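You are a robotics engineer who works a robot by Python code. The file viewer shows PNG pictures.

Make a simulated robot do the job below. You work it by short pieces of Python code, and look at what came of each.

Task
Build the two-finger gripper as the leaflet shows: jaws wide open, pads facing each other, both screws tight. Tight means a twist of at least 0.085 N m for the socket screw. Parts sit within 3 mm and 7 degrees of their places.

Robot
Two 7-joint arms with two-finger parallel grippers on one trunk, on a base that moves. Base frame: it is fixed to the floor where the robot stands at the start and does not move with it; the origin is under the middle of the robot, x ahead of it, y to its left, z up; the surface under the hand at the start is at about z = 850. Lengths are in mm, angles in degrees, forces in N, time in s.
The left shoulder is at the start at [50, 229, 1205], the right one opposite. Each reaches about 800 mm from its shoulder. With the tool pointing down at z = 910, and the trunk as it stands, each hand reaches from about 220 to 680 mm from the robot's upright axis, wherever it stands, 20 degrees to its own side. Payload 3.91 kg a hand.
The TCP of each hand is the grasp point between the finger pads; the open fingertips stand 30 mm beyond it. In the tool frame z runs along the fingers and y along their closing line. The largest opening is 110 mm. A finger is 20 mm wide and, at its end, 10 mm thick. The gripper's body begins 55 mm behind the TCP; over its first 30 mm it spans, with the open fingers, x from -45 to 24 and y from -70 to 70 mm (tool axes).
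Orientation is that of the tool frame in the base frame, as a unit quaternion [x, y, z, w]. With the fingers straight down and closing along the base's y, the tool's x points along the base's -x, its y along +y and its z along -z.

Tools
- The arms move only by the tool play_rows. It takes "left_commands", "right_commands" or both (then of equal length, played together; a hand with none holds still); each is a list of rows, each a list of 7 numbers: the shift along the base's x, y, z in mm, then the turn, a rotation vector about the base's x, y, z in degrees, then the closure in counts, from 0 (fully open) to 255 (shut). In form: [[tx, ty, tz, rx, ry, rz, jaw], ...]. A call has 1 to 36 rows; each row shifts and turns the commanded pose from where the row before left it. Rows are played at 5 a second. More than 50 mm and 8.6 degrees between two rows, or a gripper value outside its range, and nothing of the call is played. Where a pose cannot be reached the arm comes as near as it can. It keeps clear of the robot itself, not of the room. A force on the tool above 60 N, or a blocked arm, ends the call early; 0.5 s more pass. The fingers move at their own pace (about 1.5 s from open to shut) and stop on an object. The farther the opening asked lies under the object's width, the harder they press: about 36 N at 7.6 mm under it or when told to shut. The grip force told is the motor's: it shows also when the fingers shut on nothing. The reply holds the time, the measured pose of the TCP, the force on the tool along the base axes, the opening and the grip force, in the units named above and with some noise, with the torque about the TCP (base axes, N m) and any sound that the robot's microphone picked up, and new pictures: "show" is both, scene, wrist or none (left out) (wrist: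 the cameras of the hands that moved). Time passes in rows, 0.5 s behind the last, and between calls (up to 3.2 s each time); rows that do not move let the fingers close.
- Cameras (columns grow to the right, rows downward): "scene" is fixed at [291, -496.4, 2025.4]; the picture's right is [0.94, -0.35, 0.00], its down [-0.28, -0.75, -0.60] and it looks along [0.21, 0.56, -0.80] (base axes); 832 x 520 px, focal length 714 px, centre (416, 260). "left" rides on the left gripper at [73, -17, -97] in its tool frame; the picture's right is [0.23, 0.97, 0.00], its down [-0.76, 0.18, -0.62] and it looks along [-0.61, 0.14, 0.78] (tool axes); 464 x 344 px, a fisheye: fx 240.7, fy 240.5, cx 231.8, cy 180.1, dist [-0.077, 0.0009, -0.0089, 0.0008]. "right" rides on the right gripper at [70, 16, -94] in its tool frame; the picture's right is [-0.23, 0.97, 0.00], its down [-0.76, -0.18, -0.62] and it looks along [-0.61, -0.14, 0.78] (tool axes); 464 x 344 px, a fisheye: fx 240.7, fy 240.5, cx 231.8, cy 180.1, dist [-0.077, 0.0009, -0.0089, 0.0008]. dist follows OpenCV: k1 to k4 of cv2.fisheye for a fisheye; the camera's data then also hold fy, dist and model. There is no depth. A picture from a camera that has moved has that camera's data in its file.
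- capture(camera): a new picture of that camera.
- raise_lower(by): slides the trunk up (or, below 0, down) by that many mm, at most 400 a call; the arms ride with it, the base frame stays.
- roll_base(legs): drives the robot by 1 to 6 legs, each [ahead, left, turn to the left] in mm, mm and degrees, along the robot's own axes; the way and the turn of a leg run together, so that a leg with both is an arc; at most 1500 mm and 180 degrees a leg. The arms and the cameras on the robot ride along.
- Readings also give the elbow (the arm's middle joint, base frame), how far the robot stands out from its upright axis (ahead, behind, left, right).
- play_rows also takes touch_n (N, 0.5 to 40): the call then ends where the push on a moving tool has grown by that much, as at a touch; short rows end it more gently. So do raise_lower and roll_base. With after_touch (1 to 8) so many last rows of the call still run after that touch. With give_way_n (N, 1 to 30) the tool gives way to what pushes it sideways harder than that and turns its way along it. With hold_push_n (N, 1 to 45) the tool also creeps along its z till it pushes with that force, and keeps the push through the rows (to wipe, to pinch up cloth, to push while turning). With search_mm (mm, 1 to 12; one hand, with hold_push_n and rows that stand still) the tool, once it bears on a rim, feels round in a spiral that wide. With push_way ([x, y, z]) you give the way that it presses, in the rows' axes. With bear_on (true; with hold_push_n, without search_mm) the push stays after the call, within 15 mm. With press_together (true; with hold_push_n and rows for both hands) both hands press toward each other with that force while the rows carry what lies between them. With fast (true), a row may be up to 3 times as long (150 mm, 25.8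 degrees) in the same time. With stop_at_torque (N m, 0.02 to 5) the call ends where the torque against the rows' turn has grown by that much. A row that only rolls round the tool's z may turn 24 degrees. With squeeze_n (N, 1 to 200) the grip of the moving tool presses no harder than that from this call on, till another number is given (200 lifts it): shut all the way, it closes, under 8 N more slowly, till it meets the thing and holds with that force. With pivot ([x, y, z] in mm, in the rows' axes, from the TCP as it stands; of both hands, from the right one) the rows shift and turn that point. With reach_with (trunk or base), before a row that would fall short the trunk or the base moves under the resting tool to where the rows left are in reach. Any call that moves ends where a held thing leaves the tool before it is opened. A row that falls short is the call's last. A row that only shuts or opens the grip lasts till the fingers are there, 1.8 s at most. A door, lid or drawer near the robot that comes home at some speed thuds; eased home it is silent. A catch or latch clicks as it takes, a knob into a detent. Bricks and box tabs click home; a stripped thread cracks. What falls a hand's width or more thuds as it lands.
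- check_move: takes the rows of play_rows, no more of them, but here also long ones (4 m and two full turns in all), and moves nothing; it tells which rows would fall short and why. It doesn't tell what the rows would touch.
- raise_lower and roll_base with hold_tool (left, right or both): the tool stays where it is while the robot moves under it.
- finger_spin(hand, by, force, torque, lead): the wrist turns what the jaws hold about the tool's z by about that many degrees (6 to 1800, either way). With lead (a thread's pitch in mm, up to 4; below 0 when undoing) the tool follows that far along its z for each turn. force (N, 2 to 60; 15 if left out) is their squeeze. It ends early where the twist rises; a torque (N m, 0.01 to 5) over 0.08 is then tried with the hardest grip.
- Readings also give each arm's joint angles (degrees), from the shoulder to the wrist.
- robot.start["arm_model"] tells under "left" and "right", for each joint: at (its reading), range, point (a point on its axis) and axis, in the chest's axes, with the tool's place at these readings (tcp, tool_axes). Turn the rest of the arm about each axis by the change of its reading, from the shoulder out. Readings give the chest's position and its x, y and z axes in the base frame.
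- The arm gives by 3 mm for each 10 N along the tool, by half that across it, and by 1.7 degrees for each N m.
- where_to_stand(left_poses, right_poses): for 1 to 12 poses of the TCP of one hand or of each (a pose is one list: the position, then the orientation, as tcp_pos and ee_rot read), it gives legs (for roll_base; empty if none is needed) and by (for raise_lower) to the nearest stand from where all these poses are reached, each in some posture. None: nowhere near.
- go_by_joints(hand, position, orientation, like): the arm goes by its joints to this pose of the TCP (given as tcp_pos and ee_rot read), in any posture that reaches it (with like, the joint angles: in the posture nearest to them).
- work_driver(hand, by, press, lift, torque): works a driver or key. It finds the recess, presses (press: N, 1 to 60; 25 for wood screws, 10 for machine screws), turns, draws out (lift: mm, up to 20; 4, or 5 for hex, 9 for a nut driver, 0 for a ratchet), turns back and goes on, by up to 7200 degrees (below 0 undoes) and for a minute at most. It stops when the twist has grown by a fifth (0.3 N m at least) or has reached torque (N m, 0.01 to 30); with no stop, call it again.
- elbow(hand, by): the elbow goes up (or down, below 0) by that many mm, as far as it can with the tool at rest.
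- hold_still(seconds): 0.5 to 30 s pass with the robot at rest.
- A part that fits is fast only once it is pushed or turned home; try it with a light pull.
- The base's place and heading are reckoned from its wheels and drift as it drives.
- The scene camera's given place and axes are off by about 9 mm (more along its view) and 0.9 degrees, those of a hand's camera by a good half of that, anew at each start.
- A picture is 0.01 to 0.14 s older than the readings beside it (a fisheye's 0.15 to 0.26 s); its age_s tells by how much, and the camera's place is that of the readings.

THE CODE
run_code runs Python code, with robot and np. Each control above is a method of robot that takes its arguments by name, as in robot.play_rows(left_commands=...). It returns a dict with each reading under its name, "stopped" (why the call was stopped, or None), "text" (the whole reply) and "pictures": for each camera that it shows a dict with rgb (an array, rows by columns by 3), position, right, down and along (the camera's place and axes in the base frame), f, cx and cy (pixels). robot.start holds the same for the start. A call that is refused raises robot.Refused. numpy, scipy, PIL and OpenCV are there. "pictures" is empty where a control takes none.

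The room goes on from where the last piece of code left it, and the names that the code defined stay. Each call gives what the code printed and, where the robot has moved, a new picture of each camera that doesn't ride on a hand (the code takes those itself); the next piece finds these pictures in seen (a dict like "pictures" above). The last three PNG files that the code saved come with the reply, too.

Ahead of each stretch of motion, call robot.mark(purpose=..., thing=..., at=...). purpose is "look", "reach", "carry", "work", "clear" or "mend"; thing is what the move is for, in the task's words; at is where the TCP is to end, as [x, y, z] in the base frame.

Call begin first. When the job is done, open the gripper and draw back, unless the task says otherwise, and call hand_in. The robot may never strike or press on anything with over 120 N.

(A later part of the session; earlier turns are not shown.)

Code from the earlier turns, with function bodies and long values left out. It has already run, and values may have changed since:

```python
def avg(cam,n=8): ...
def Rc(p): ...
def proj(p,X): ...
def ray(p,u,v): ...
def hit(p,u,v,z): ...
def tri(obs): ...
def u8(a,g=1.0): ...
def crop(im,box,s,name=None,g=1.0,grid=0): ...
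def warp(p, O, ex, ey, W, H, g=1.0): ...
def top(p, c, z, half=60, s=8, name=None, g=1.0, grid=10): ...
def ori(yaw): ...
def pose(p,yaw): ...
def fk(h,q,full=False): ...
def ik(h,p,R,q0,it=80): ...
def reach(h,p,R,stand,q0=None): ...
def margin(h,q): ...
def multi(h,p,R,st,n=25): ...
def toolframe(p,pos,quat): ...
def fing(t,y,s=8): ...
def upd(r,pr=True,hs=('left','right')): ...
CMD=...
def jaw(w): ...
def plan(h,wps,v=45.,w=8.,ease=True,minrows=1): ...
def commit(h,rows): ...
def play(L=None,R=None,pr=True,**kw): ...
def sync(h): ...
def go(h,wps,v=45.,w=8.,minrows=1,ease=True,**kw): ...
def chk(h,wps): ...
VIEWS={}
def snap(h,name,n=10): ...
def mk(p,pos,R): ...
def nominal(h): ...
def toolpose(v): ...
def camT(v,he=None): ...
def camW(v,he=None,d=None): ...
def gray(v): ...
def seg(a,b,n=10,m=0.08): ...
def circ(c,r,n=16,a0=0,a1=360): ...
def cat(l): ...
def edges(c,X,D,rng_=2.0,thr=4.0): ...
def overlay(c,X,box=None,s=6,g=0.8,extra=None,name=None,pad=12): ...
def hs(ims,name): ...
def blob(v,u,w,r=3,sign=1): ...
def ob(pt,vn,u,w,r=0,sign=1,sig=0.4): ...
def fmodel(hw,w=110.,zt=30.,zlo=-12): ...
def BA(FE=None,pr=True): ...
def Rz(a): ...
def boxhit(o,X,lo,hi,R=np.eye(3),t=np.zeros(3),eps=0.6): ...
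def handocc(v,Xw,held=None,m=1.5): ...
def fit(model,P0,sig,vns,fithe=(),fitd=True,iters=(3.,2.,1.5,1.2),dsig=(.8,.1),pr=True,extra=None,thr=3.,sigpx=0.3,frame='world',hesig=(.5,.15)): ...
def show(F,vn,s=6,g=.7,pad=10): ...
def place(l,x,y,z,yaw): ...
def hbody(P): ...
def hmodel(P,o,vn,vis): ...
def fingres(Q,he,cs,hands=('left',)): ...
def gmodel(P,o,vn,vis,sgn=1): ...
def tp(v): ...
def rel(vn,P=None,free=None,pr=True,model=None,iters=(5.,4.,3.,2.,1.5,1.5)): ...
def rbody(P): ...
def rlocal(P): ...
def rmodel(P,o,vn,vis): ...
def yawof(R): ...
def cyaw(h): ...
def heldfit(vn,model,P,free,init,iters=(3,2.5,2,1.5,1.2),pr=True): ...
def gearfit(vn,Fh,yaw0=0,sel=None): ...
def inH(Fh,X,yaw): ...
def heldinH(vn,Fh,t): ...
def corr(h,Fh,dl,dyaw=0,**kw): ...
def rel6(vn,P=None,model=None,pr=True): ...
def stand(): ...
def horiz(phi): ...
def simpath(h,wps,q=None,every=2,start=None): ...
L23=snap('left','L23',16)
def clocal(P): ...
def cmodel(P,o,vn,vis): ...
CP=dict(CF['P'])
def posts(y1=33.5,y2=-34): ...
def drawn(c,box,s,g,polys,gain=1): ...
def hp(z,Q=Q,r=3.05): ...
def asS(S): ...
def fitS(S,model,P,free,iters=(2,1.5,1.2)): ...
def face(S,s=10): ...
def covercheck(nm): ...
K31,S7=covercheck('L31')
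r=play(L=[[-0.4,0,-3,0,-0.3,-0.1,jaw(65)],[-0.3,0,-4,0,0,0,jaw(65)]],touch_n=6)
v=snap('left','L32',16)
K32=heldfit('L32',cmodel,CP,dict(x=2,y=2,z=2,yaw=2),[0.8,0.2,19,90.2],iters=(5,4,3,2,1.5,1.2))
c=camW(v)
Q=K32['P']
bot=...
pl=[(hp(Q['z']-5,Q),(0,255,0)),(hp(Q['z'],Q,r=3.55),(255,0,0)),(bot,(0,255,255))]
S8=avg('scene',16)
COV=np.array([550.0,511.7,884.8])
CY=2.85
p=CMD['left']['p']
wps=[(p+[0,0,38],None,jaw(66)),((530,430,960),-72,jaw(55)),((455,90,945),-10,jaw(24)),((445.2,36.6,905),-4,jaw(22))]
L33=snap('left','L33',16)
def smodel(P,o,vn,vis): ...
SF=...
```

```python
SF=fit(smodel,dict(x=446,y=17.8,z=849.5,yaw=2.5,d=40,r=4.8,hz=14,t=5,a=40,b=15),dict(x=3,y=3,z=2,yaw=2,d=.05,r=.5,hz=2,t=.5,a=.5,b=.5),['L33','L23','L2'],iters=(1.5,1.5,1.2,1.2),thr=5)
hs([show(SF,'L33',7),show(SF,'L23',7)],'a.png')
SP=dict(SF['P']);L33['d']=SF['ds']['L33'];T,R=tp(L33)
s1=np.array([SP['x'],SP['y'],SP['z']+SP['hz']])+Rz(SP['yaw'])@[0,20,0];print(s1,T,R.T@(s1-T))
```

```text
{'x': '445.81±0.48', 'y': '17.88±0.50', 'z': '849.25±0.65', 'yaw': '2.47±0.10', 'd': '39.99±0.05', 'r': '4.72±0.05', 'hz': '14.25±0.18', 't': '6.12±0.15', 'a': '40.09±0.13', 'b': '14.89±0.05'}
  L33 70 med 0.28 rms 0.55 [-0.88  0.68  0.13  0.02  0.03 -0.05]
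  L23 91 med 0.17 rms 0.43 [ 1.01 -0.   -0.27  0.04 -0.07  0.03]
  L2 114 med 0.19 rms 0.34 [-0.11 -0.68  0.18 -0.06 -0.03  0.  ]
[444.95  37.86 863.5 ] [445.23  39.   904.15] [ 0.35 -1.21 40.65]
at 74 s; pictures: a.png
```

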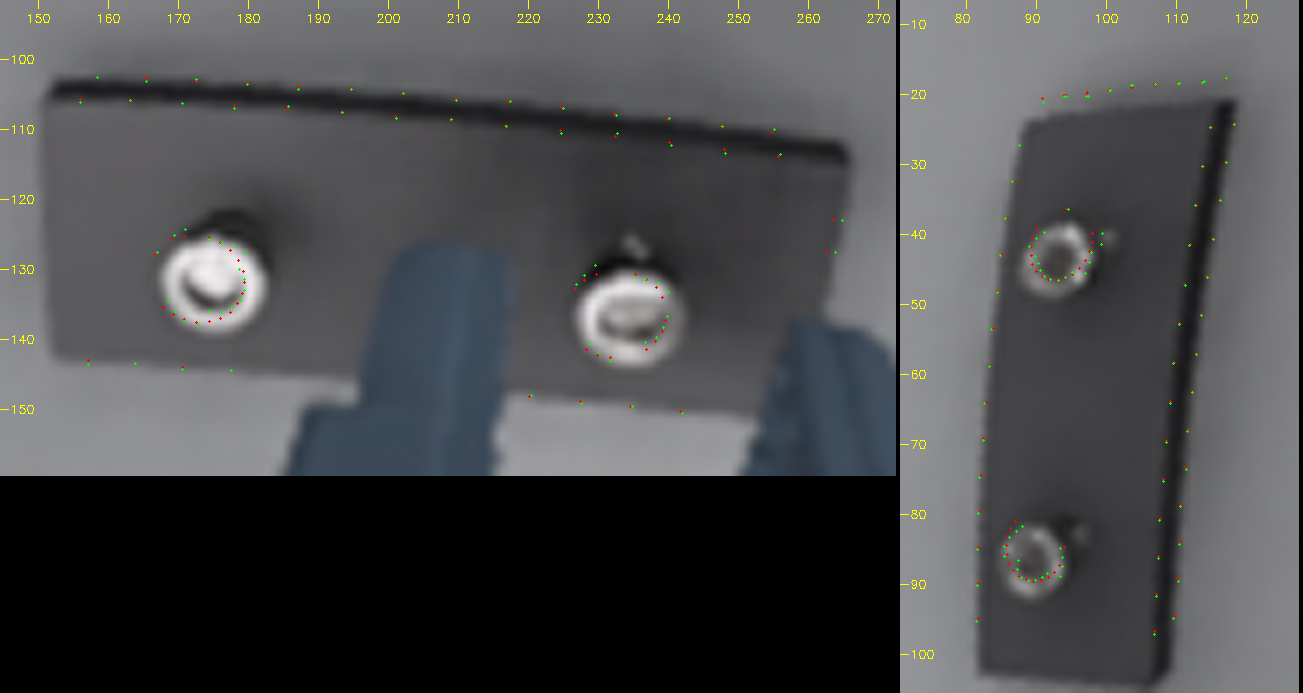

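```python
def headfit(vn,uv,zt,r=4.8,free=None,pr=False):
    v=VIEWS[vn];c=camT(v);X=hit(c,*uv,zt)
    m=lambda P,o,vn,vis: circ([P['x'],P['y'],P['z']],P['r'],28)
    Fh=fit(m,dict(x=X[0],y=X[1],z=zt,r=r),free or dict(x=2,y=2,r=.3),[vn],fitd=False,frame='tool',iters=(1.5,1.2,1.2),thr=8,pr=pr);return Fh
for zt in (39,40.5,42):
    a=headfit('L33',(234.7,137),zt)['P'];b=headfit('L33',(175.1,132),zt)['P'];print(zt,np.round([a['x'],a['y'],a['r'],b['x'],b['y'],b['r'],np.hypot(a['x']-b['x'],a['y']-b['y'])],2))
```

```text
39 [  0.95   0.22   4.67  -3.61 -39.09   4.67  39.57]
40.5 [  0.15   0.42   4.72  -4.44 -39.3    4.72  39.99]
42 [ -0.64   0.63   4.76  -5.28 -39.53   4.76  40.43]
at 74 s; pictures: none, as the robot has not moved
```

```python
def tmove(h,dt,j=None,**kw):
    c=CMD[h];return go(h,[(c['p']+c['R'].as_matrix()@np.array(dt,float),None,j)],**kw)
tmove('left',[0.15,0.4,16.5],jaw(19),v=7)
L34=snap('left','L34',12)
c=camT(L34);u1=proj(c,[0,0,24]);u2=proj(c,[-4.6,-39.7,24]);print(u1,u2)
for zt in (23,24,25):
    a=headfit('L34',u1,zt)['P'];b=headfit('L34',u2,zt)['P'];print(zt,np.round([a['x'],a['y'],a['r'],b['x'],b['y'],b['r'],np.hypot(a['x']-b['x'],a['y']-b['y'])],2))
hs([overlay(c,np.vstack([circ([0,0,24],4.7)[0],circ([-4.6,-39.7,24],4.7)[0]]),box=(140,110,290,190),s=9)],'a.png')
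```

```text
t 75.5 stopped: None
  left [443.6, 37.2, 888.9] rpy [ 0.1  0.  -3.9] F [0.7, 0.1, -0.5] M [-0.01, 0.0, 0.0] w 19.7 0.0 q [ 63.  -6. -82.  78.  61. -94.  96.]
  > left joints allow a turn about the tool's z of: [270.0, -100.0]
L34 cam in cmd frame [ 75.42 -16.41 -95.9 ] in read frame [ 73.96 -16.18 -95.53] cmd [445.08  37.01 888.5 ]
[234.46 150.53] [168.84 144.87]
23 [  0.99  -0.66   4.7   -3.58 -39.94   4.71  39.55]
24 [  0.41  -0.51   4.74  -4.22 -40.11   4.75  39.87]
25 [ -0.19  -0.36   4.77  -4.85 -40.29   4.79  40.2 ]
at 75 s; pictures: scene, a.png
```

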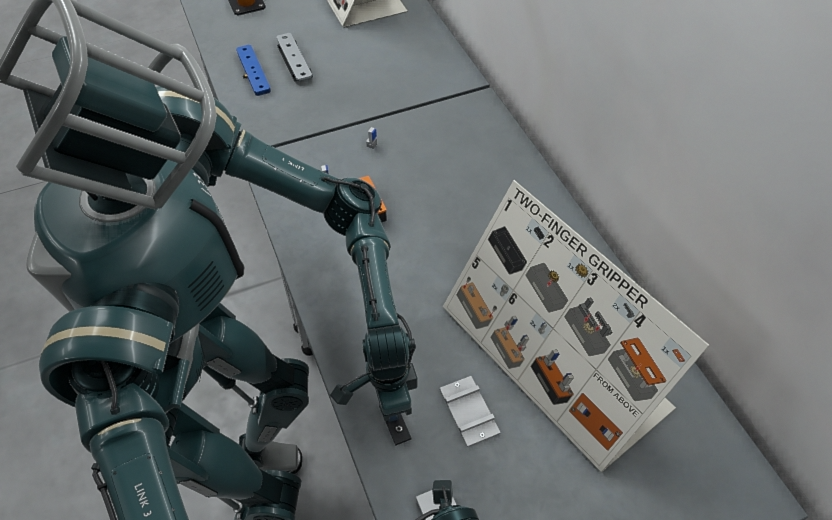

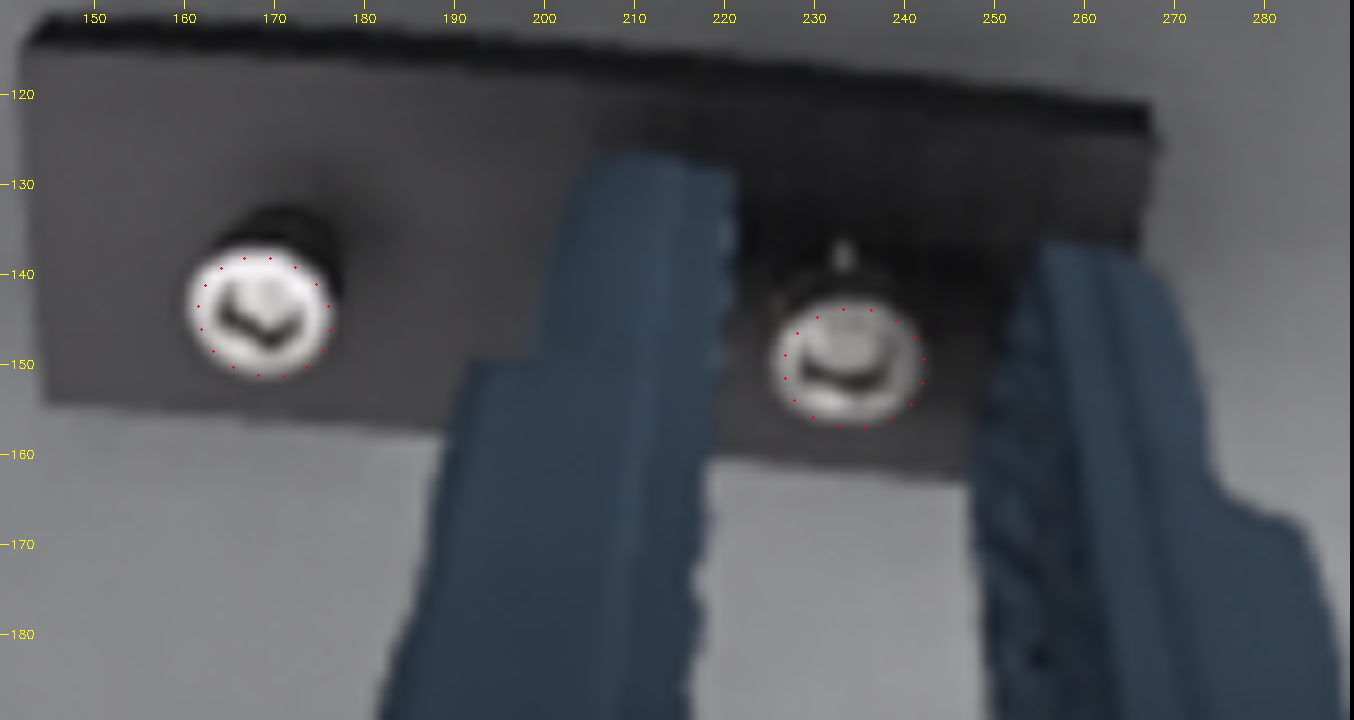

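```python
play(L=[[0,-0.3,0,0,0,0,255]],squeeze_n=25)
hA=COV+Rz(CY)@[-17,48.1,0];hB=COV+Rz(CY)@[17,-48.1,0]
robot.mark(purpose='carry',thing='screw',at=[float(hA[0]),float(hA[1]),918])
p=CMD['left']['p']
rows=[[0,0,6,0,0,0,255],[0,0,12,0,0,0,255]];commit('left',rows)
r2=plan('left',[(p+[4,25,50],None,None),((500,480,955),None,None),(hA+[0,-0.7,60],None,None),(hA+[0,-0.7,47],None,None)],v=42)
CMD['left']['p']=p.copy();play(L=rows+r2)
L35=snap('left','L35',16);SHELD=[([-6,-6,23],[6,6,40])];L35['held']=SHELD
def cmodel2(P,o,vn,vis):
    X,D=place(clocal(P),P['x'],P['y'],P['z'],P['yaw'])
    if not vis: return X,D
    R=Rz(P['yaw']);t=np.array([P['x'],P['y'],P['z']])
    bx=[([-7,26,-3],[7,41,16.5]),([-7,-41.5,-3],[7,-27,16.5])]+VIEWS[vn].get('cocc',[])
    return X,D,~np.any([boxhit(o,X,lo,hi,R,t,.05) for lo,hi in bx],0)
CPW=dict(CP);CPW.update(x=COV[0],y=COV[1],z=COV[2],yaw=CY)
F35=rel('L35',CPW,model=cmodel2)
a=headfit('L35',proj(camT(L35),[0,0,24.4]),24.4,r=4.75)['P'];print(a)
hs([show(F35,'L35',8,pad=25)],'a.png')
```

```text
t 76.4 stopped: None
  left [443.6, 37.2, 888.8] rpy [ 0.1  0.  -3.9] F [0.3, -0.2, -0.7] M [0.0, 0.02, 0.01] w 8.8 23.0 q [ 63.  -6. -82.  78.  61. -94.  96.]
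  > left joints allow a turn about the tool's z of: [270.0, -100.0]
t 80.2 stopped: None
  left [529.7, 559.9, 933.1] rpy [ 0.   0.  -3.9] F [-0.3, -0.5, 0.2] M [0.02, -0.01, 0.01] w 8.8 22.9 q [ 52.  96. -72. 126.  81. -72.  48.]
  > left joints allow a turn about the tool's z of: [220.0, -120.0]
L35 cam in cmd frame [ 74.59 -16.14 -98.7 ] in read frame [ 73.57 -17.64 -97.4 ] cmd [530.63 558.2  931.8 ]
{'x': '551.74±0.16', 'y': '513.98±0.15', 'z': '884.53±0.25', 'yaw': '2.82±0.10'}
  L35 77 med 0.20 rms 0.35 None
{'x': np.float64(0.04448203315115807), 'y': np.float64(-0.15272855578484057), 'z': 24.4, 'r': np.float64(4.748037071969013)}
at 80 s; pictures: scene, a.png
```

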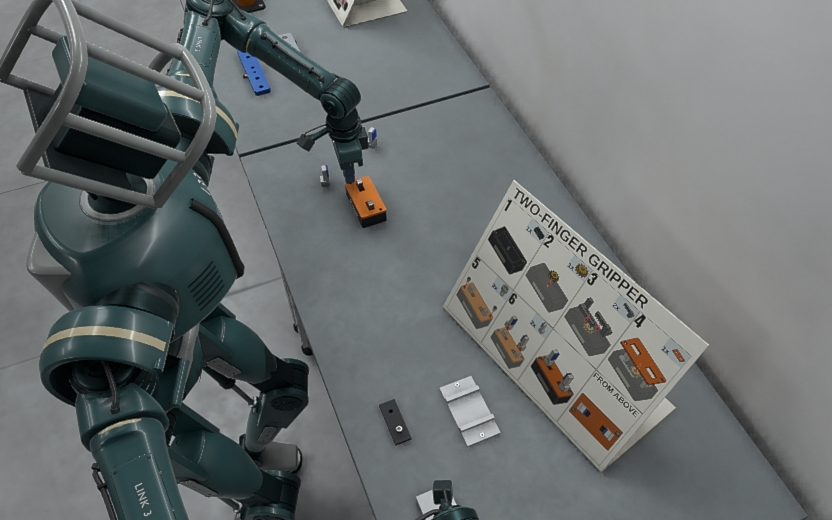

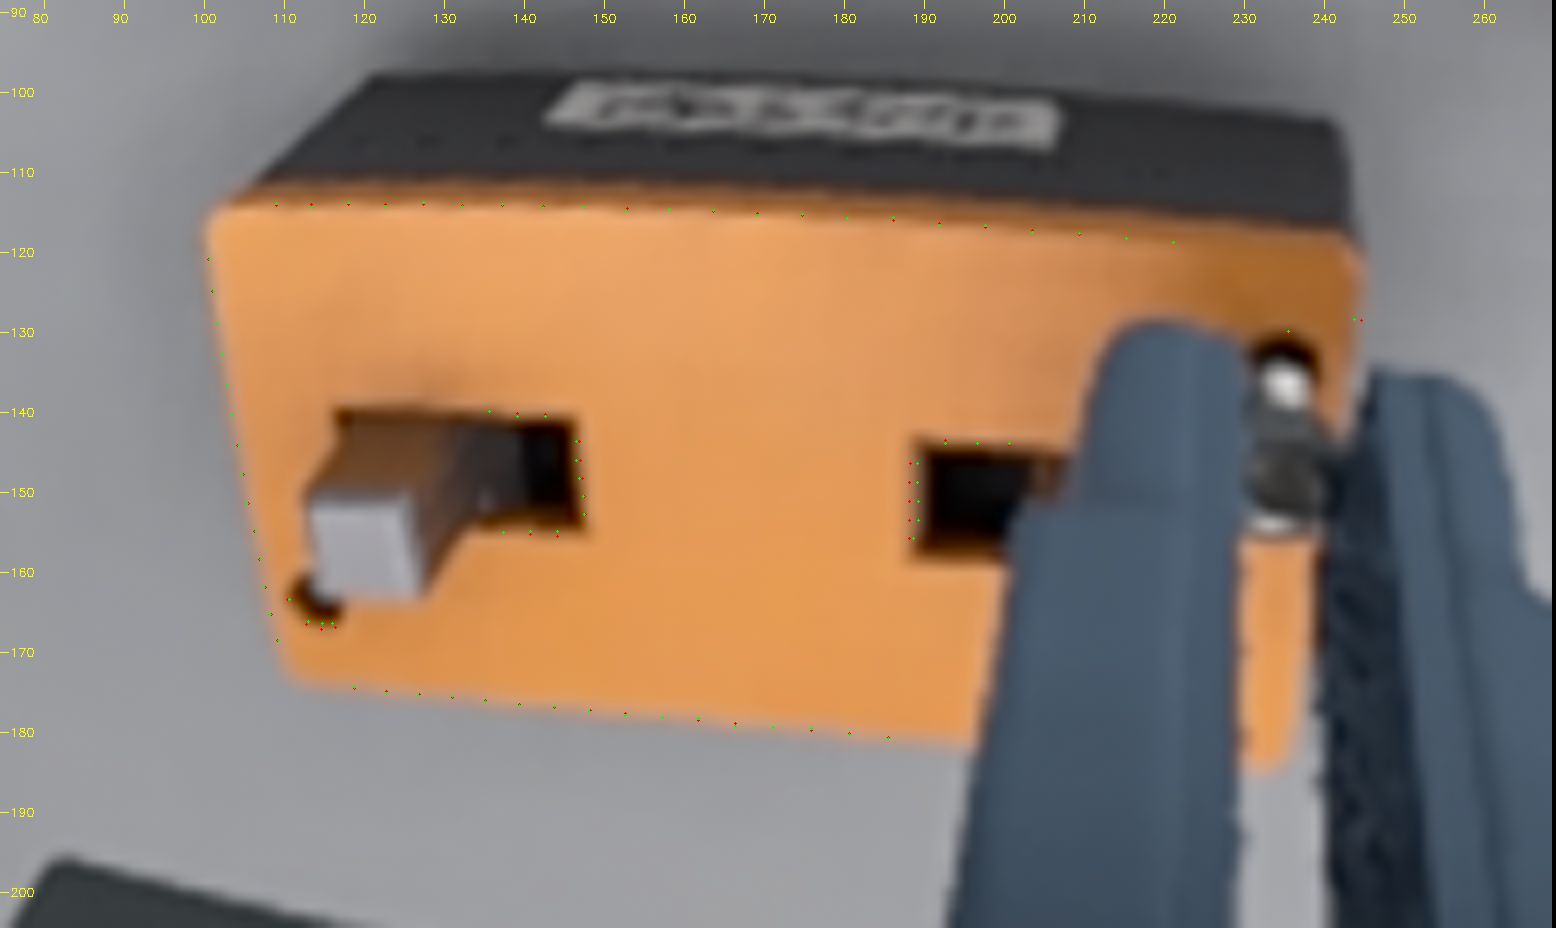

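```python
def holeoff(vn,F,loc,tip):
    Q=F['P'];hw=np.array([Q[k] for k in'xyz'])+Rz(Q['yaw'])@[loc[0],loc[1],0];T,R=toolpose(VIEWS[vn]);t=T+R@np.array(tip,float);return hw,t,hw-t
hw,t,d=holeoff('L35',F35,(-17,48.1),(0.05,-0.1,38.4));print(hw,t,d)
c=F35['cs']['L35'];T,R=toolpose(L35)
pl=[(circ(hw,3.5,30)[0],(0,255,0)),(circ([0.05,-0.1,38.4],2.9,24)[0]@R.T+T,(255,0,0)),(circ([0.05,-0.1,24.4],4.75,30)[0]@R.T+T,(0,255,255)),(circ([0.05,-0.1,30.4],4.9,30)[0]@R.T+T,(255,0,255))]
hs([drawn(c,(218,118,254,162),20,.7,pl,1.3),drawn(c,(218,118,254,162),20,.7,[],1.3)],'a.png')
Q=F35['P'];top(c,(Q['x'],Q['y']),Q['z'],(38,62),11,'b.png',g=.8,grid=5)
```

```text
[532.39 561.19 884.53] [530.22 560.12 894.73] [  2.17   1.07 -10.2 ]
at 80 s; pictures: a.png, b.png
```

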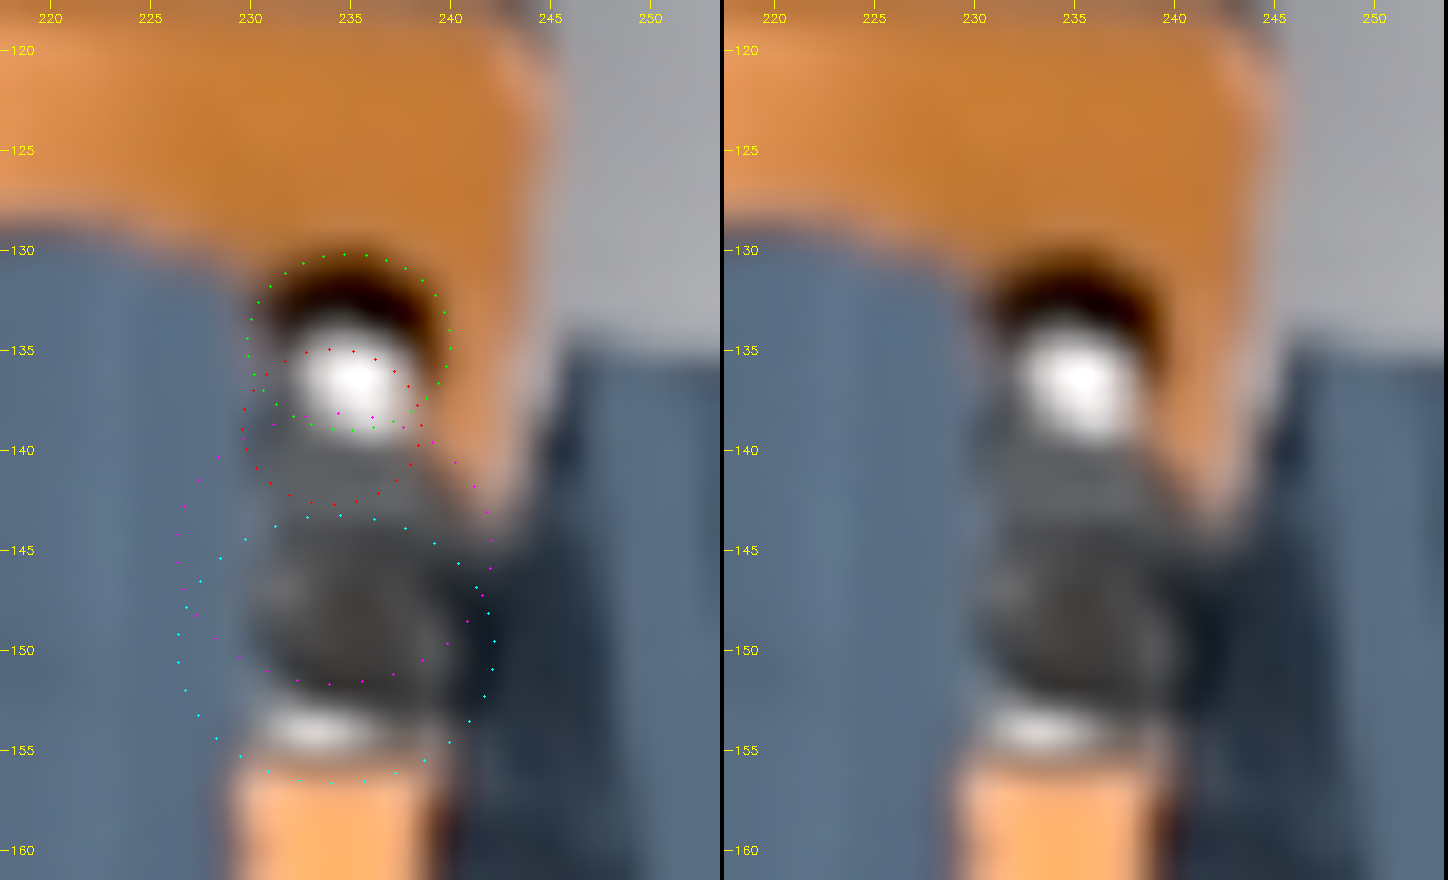

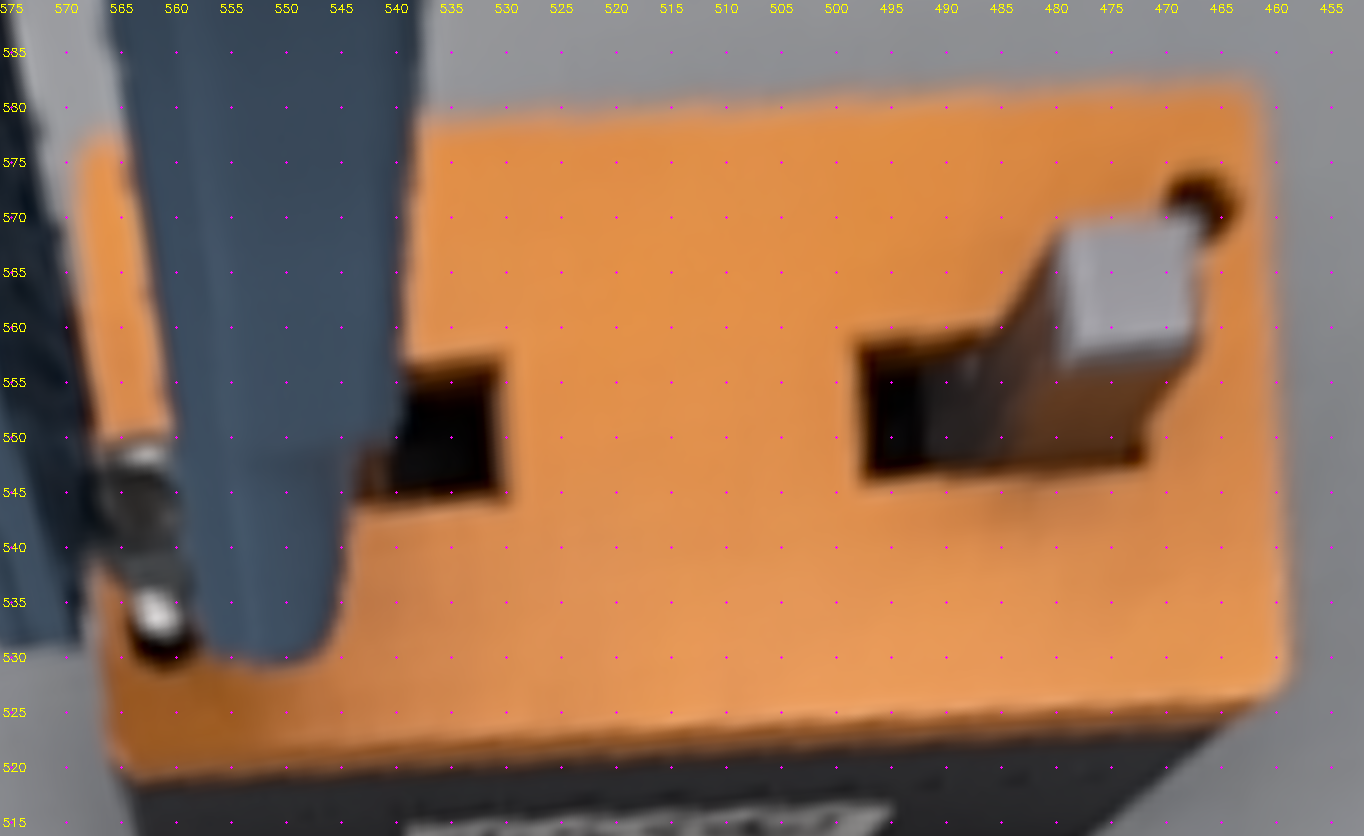

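```python
p=CMD['left']['p']
go('left',[(p+[2.2,1.1,-6.7],None,None)],v=4)
L36=snap('left','L36',16);L36['held']=SHELD
F36=rel('L36',CPW,model=cmodel2);TIP=(0.2,-0.05,39.3)
hw,t,d=holeoff('L36',F36,(-17,48.1),TIP);print(hw,t,d)
def screwpic(vn,F,hw):
    c=F['cs'][vn];T,R=toolpose(VIEWS[vn])
    pl=[(circ(hw,3.5,30)[0],(0,255,0)),(circ(TIP,2.9,24)[0]@R.T+T,(255,0,0)),(circ([0.05,-0.1,24.4],4.75,30)[0]@R.T+T,(0,255,255))]
    hs([drawn(c,(218,118,254,162),18,.7,pl,1.3),show(F,vn,6,pad=20)],'a.png')
screwpic('L36',F36,hw)
```

```text
t 81.1 stopped: None
  left [531.0, 561.0, 925.9] rpy [ 0.1  0.  -3.9] F [-0.3, -0.4, 0.0] M [-0.01, 0.01, 0.03] w 8.8 23.2 q [ 52.  95. -73. 125.  80. -71.  48.]
  > left joints allow a turn about the tool's z of: [220.0, -120.0]
L36 cam in cmd frame [ 74.76 -16.55 -98.6 ] in read frame [ 72.85 -17.8  -97.83] cmd [532.83 559.3  925.1 ]
{'x': '551.59±0.12', 'y': '513.84±0.10', 'z': '885.04±0.19', 'yaw': '2.92±0.10'}
  L36 72 med 0.11 rms 0.22 None
[532.17 561.01 885.04] [532.02 560.98 887.01] [ 0.15  0.03 -1.97]
at 81 s; pictures: scene, a.png
```

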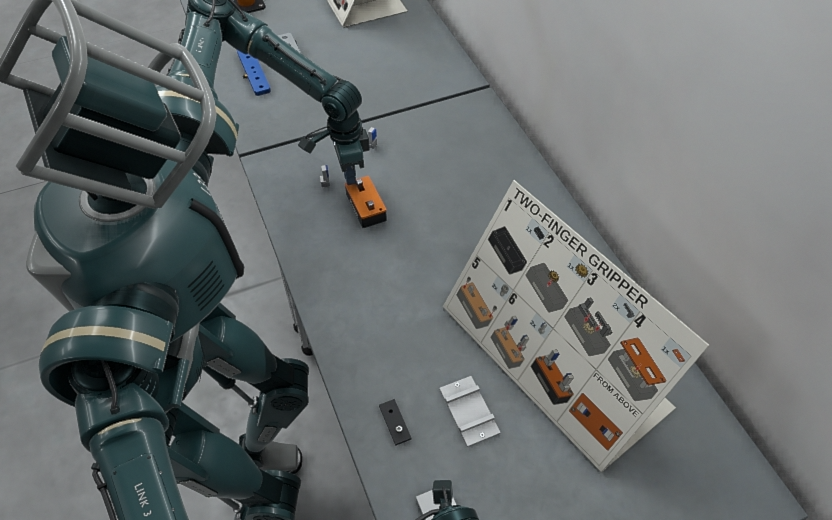

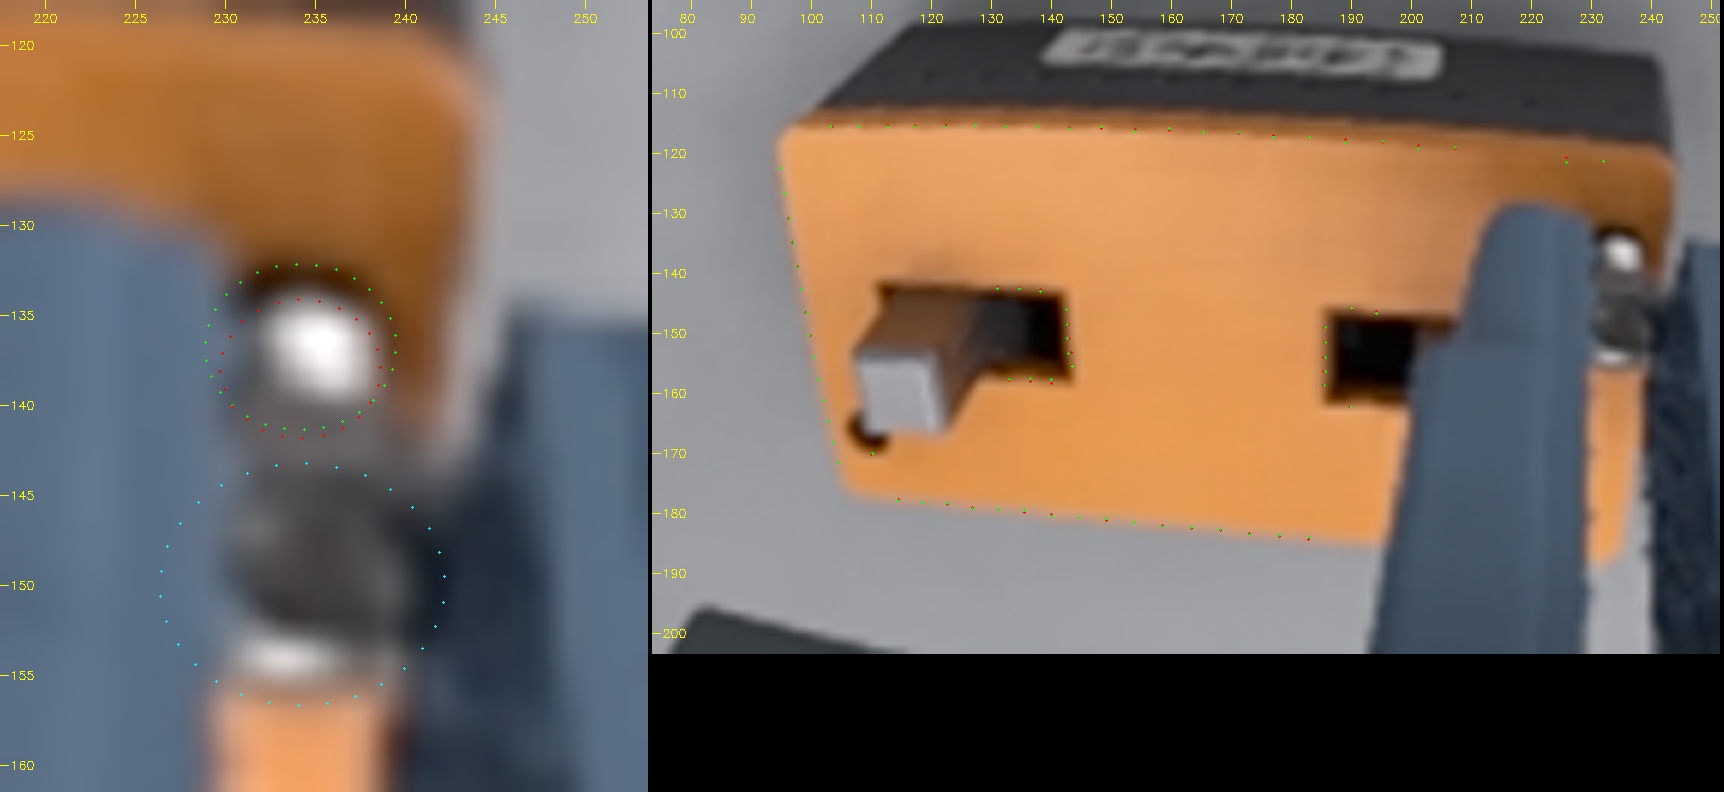

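```python
r=play(L=[[0,0,-1.1,0,0,0,255]]*10,touch_n=3.5)
L37=snap('left','L37',16);L37['held']=SHELD
F37=rel('L37',CPW,model=cmodel2)
hw,t,d=holeoff('L37',F37,(-17,48.1),TIP);print(hw,t,d)
screwpic('L37',F37,hw)
```

```text
t 82.8 stopped: stopped in row 6 (left hand): the force on the tool changed by as much as was asked; the commanded pose now lies on the row's line, as far along as the tool got
  left [531.4, 561.9, 920.2] rpy [ 0.2 -0.1 -3.9] F [0.0, 1.2, 0.3] M [0.01, 0.03, 0.0] w 8.8 23.2 q [ 51.  95. -73. 125.  80. -70.  48.]
  > left joints allow a turn about the tool's z of: [220.0, -120.0]
  > stopped in row 6 (left hand): the force on the tool changed by as much as was asked; the commanded pose now lies on the row's line, as far along as the tool got
L37 cam in cmd frame [ 72.91 -16.81 -98.91] in read frame [ 72.91 -16.81 -98.91] cmd [531.4 561.9 920.2]
{'x': '551.28±0.14', 'y': '515.10±0.12', 'z': '886.01±0.20', 'yaw': '2.56±0.10'}
  L37 72 med 0.20 rms 0.25 None
[532.15 562.39 886.01] [532.03 562.59 882.09] [ 0.12 -0.19  3.91]
at 83 s; pictures: scene, a.png
```

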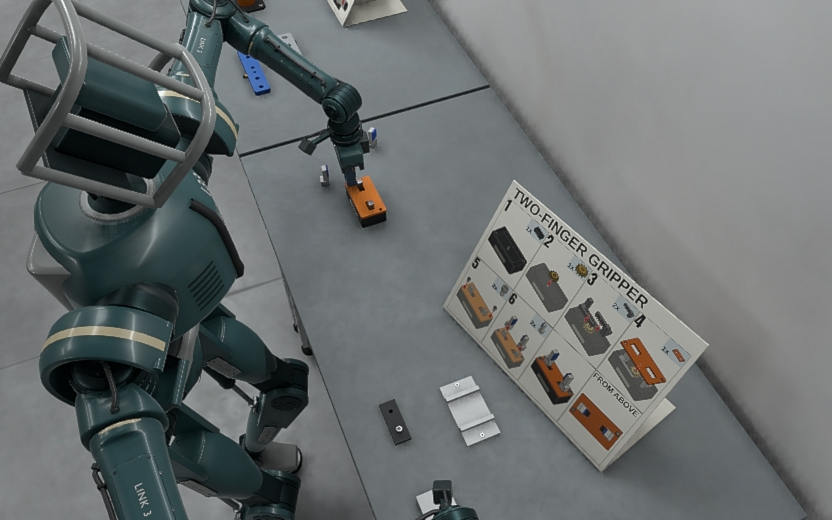

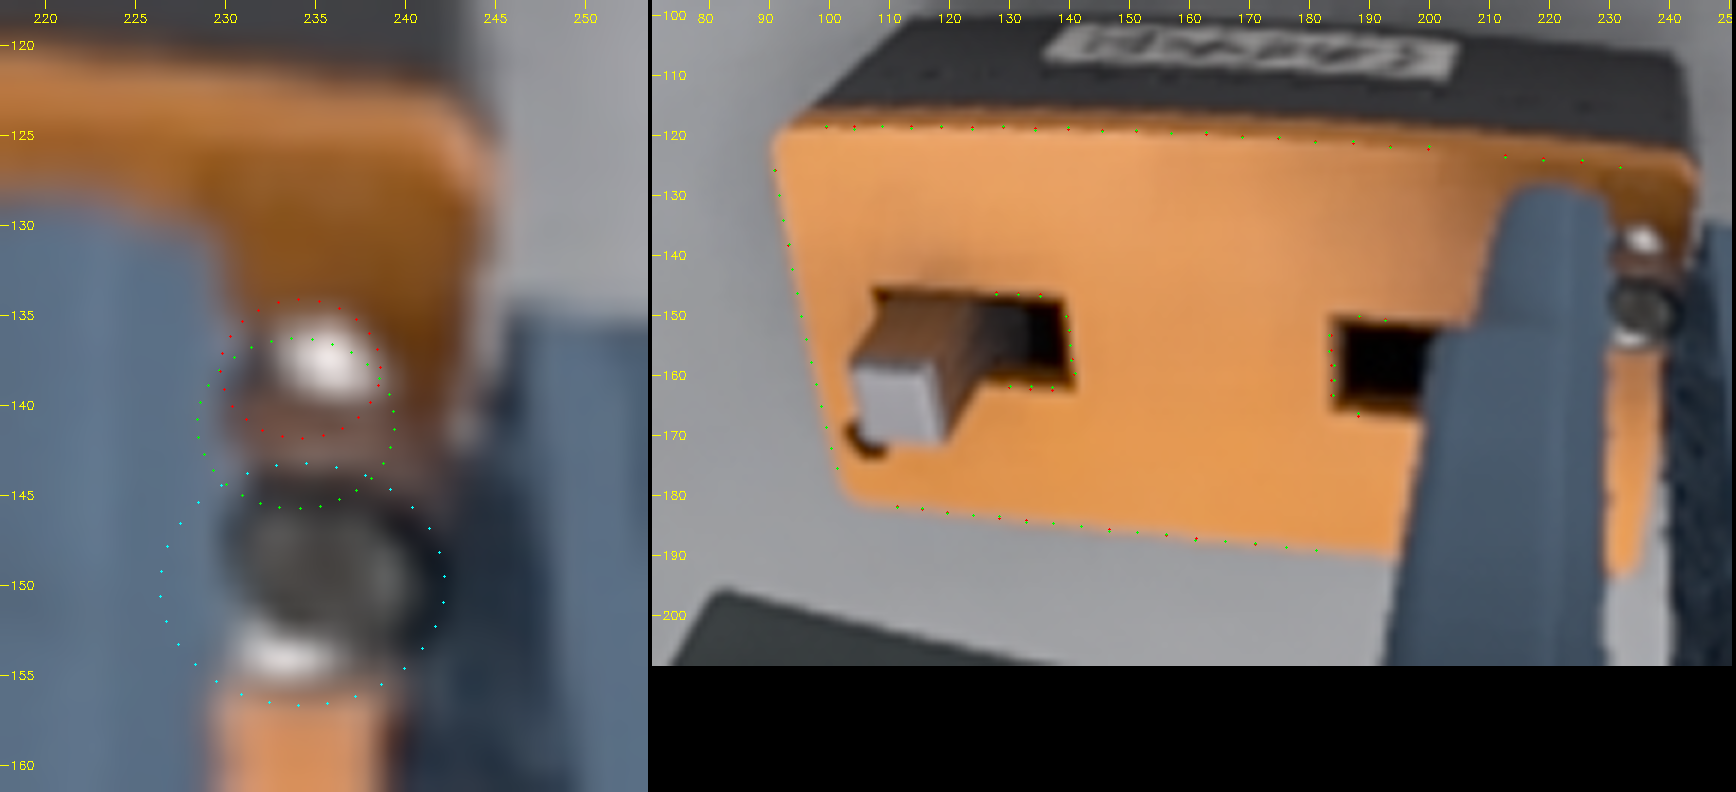

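```python
robot.mark(purpose='work',thing='screw',at=[531.4,561.9,920])
r=play(L=[[0,0,0,0,0,0,255]]*2+[[0,0,0,0,0,-12,255]]*5,hold_push_n=4,stop_at_torque=0.15)
L38=snap('left','L38',16);L38['held']=SHELD
F38=rel('L38',CPW,model=cmodel2)
hw,t,d=holeoff('L38',F38,(-17,48.1),TIP);print(hw,t,d)
screwpic('L38',F38,hw)
```

```text
t 84.6 stopped: None
  left [531.0, 561.4, 919.9] rpy [  0.   -0.3 -63.9] F [-1.2, -1.9, 4.3] M [-0.06, 0.01, 0.0] w 8.8 22.4 q [ 48.  95. -71. 125.  80. -70. -12.]
  > left joints allow a turn about the tool's z of: [160.0, -180.0]
L38 cam in cmd frame [ 72.28 -18.96 -98.33] in read frame [ 72.28 -18.96 -98.33] cmd [531.  561.4 919.9]
{'x': '547.68±1.05', 'y': '512.26±1.37', 'z': '884.04±3.61', 'yaw': '-0.25±0.24'}
  L38 18 med 0.10 rms 0.35 None
[530.89 560.44 884.04] [530.79 559.68 881.37] [0.1  0.76 2.67]
at 85 s; pictures: scene, a.png
```

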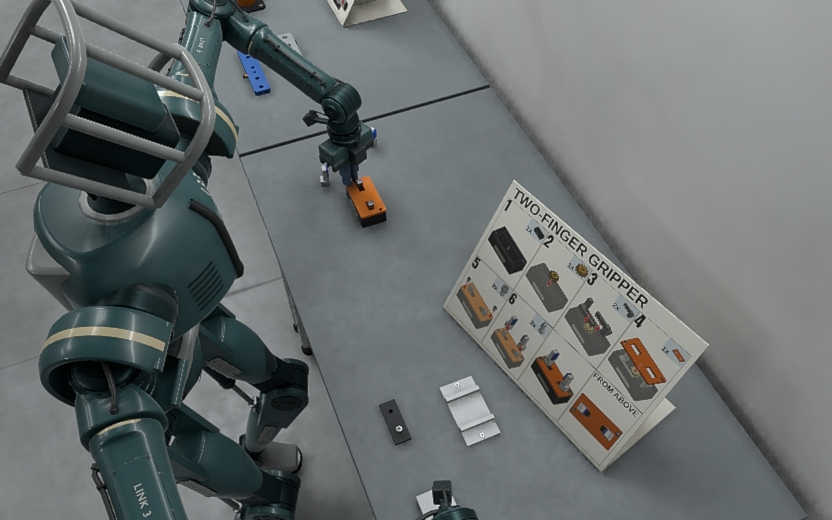

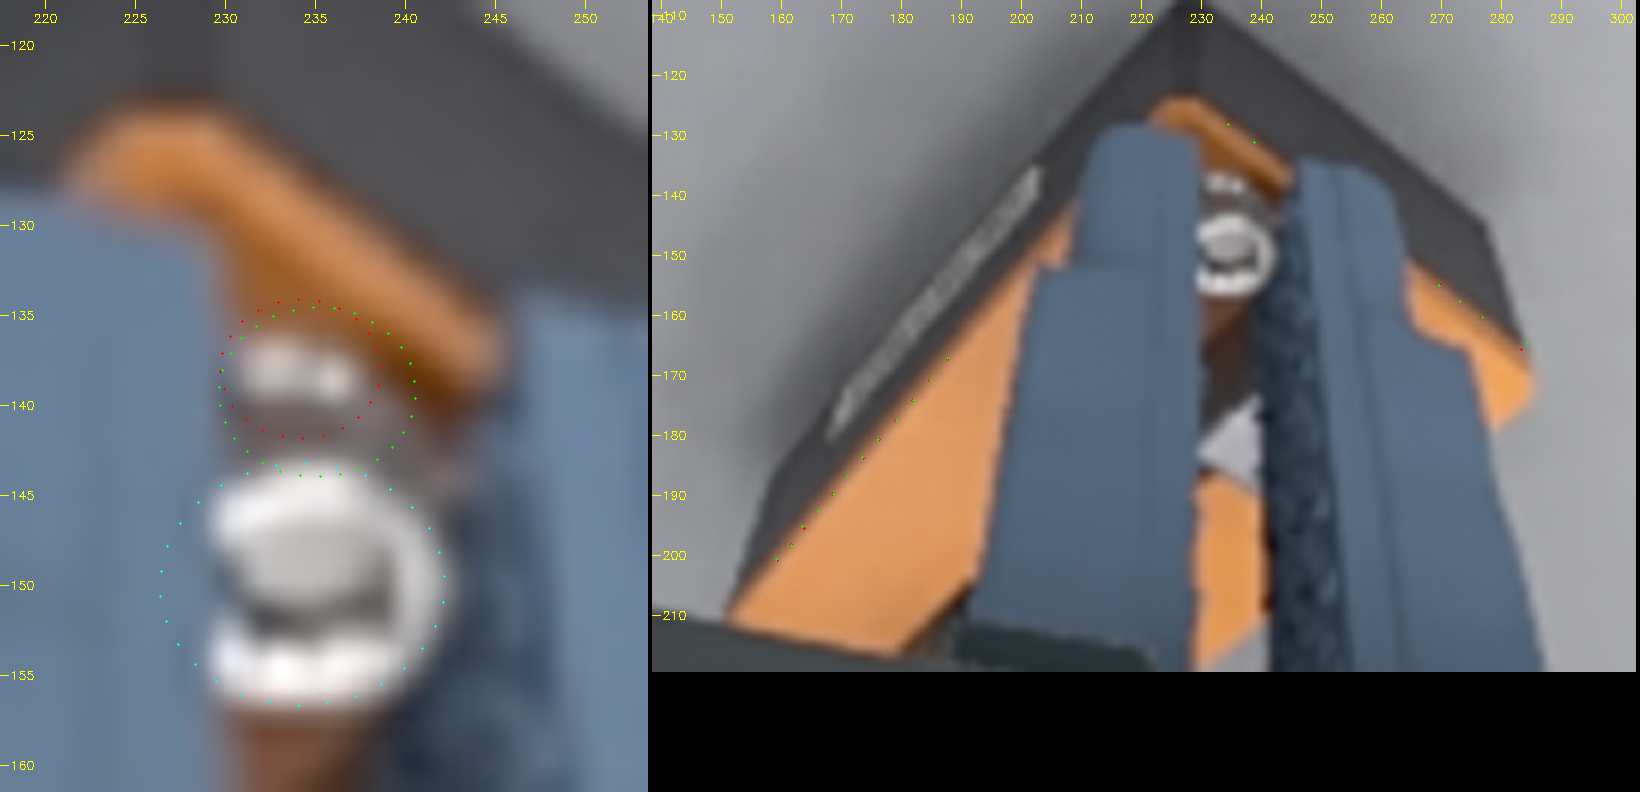

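```python
robot.mark(purpose='clear',thing='screw',at=[531,545,965])
play(L=[[0,0,0.8,0,0,0,jaw(16)]],pr=False)
p=CMD['left']['p']
go('left',[(p+[0,0,22],None,jaw(17)),(p+[-2,-40,48],-45,jaw(30))],v=22)
L39=snap('left','L39',16)
S9=avg('scene',16)
hs([crop(L39,(120,40,330,220),7,grid=10,g=.8)],'a.png');hs([crop(S8,(335,165,405,235),10,g=.7,grid=10),crop(S9,(335,165,405,235),10,g=.7,grid=10)],'b.png')
```

```text
t 87.0 stopped: None
  left [528.9, 521.6, 968.7] rpy [  0.    0.3 -45.2] F [0.4, 0.6, 0.0] M [-0.05, 0.03, -0.04] w 29.6 0.1 q [ 53.  91. -64. 129.  84. -81.  13.]
  > left joints allow a turn about the tool's z of: [180.0, -150.0]
L39 cam in cmd frame [ 74.53 -17.68 -97.1 ] in read frame [ 74.69 -17.95 -96.77] cmd [529.  521.4 968.7]
at 87 s; pictures: scene, a.png, b.png
```

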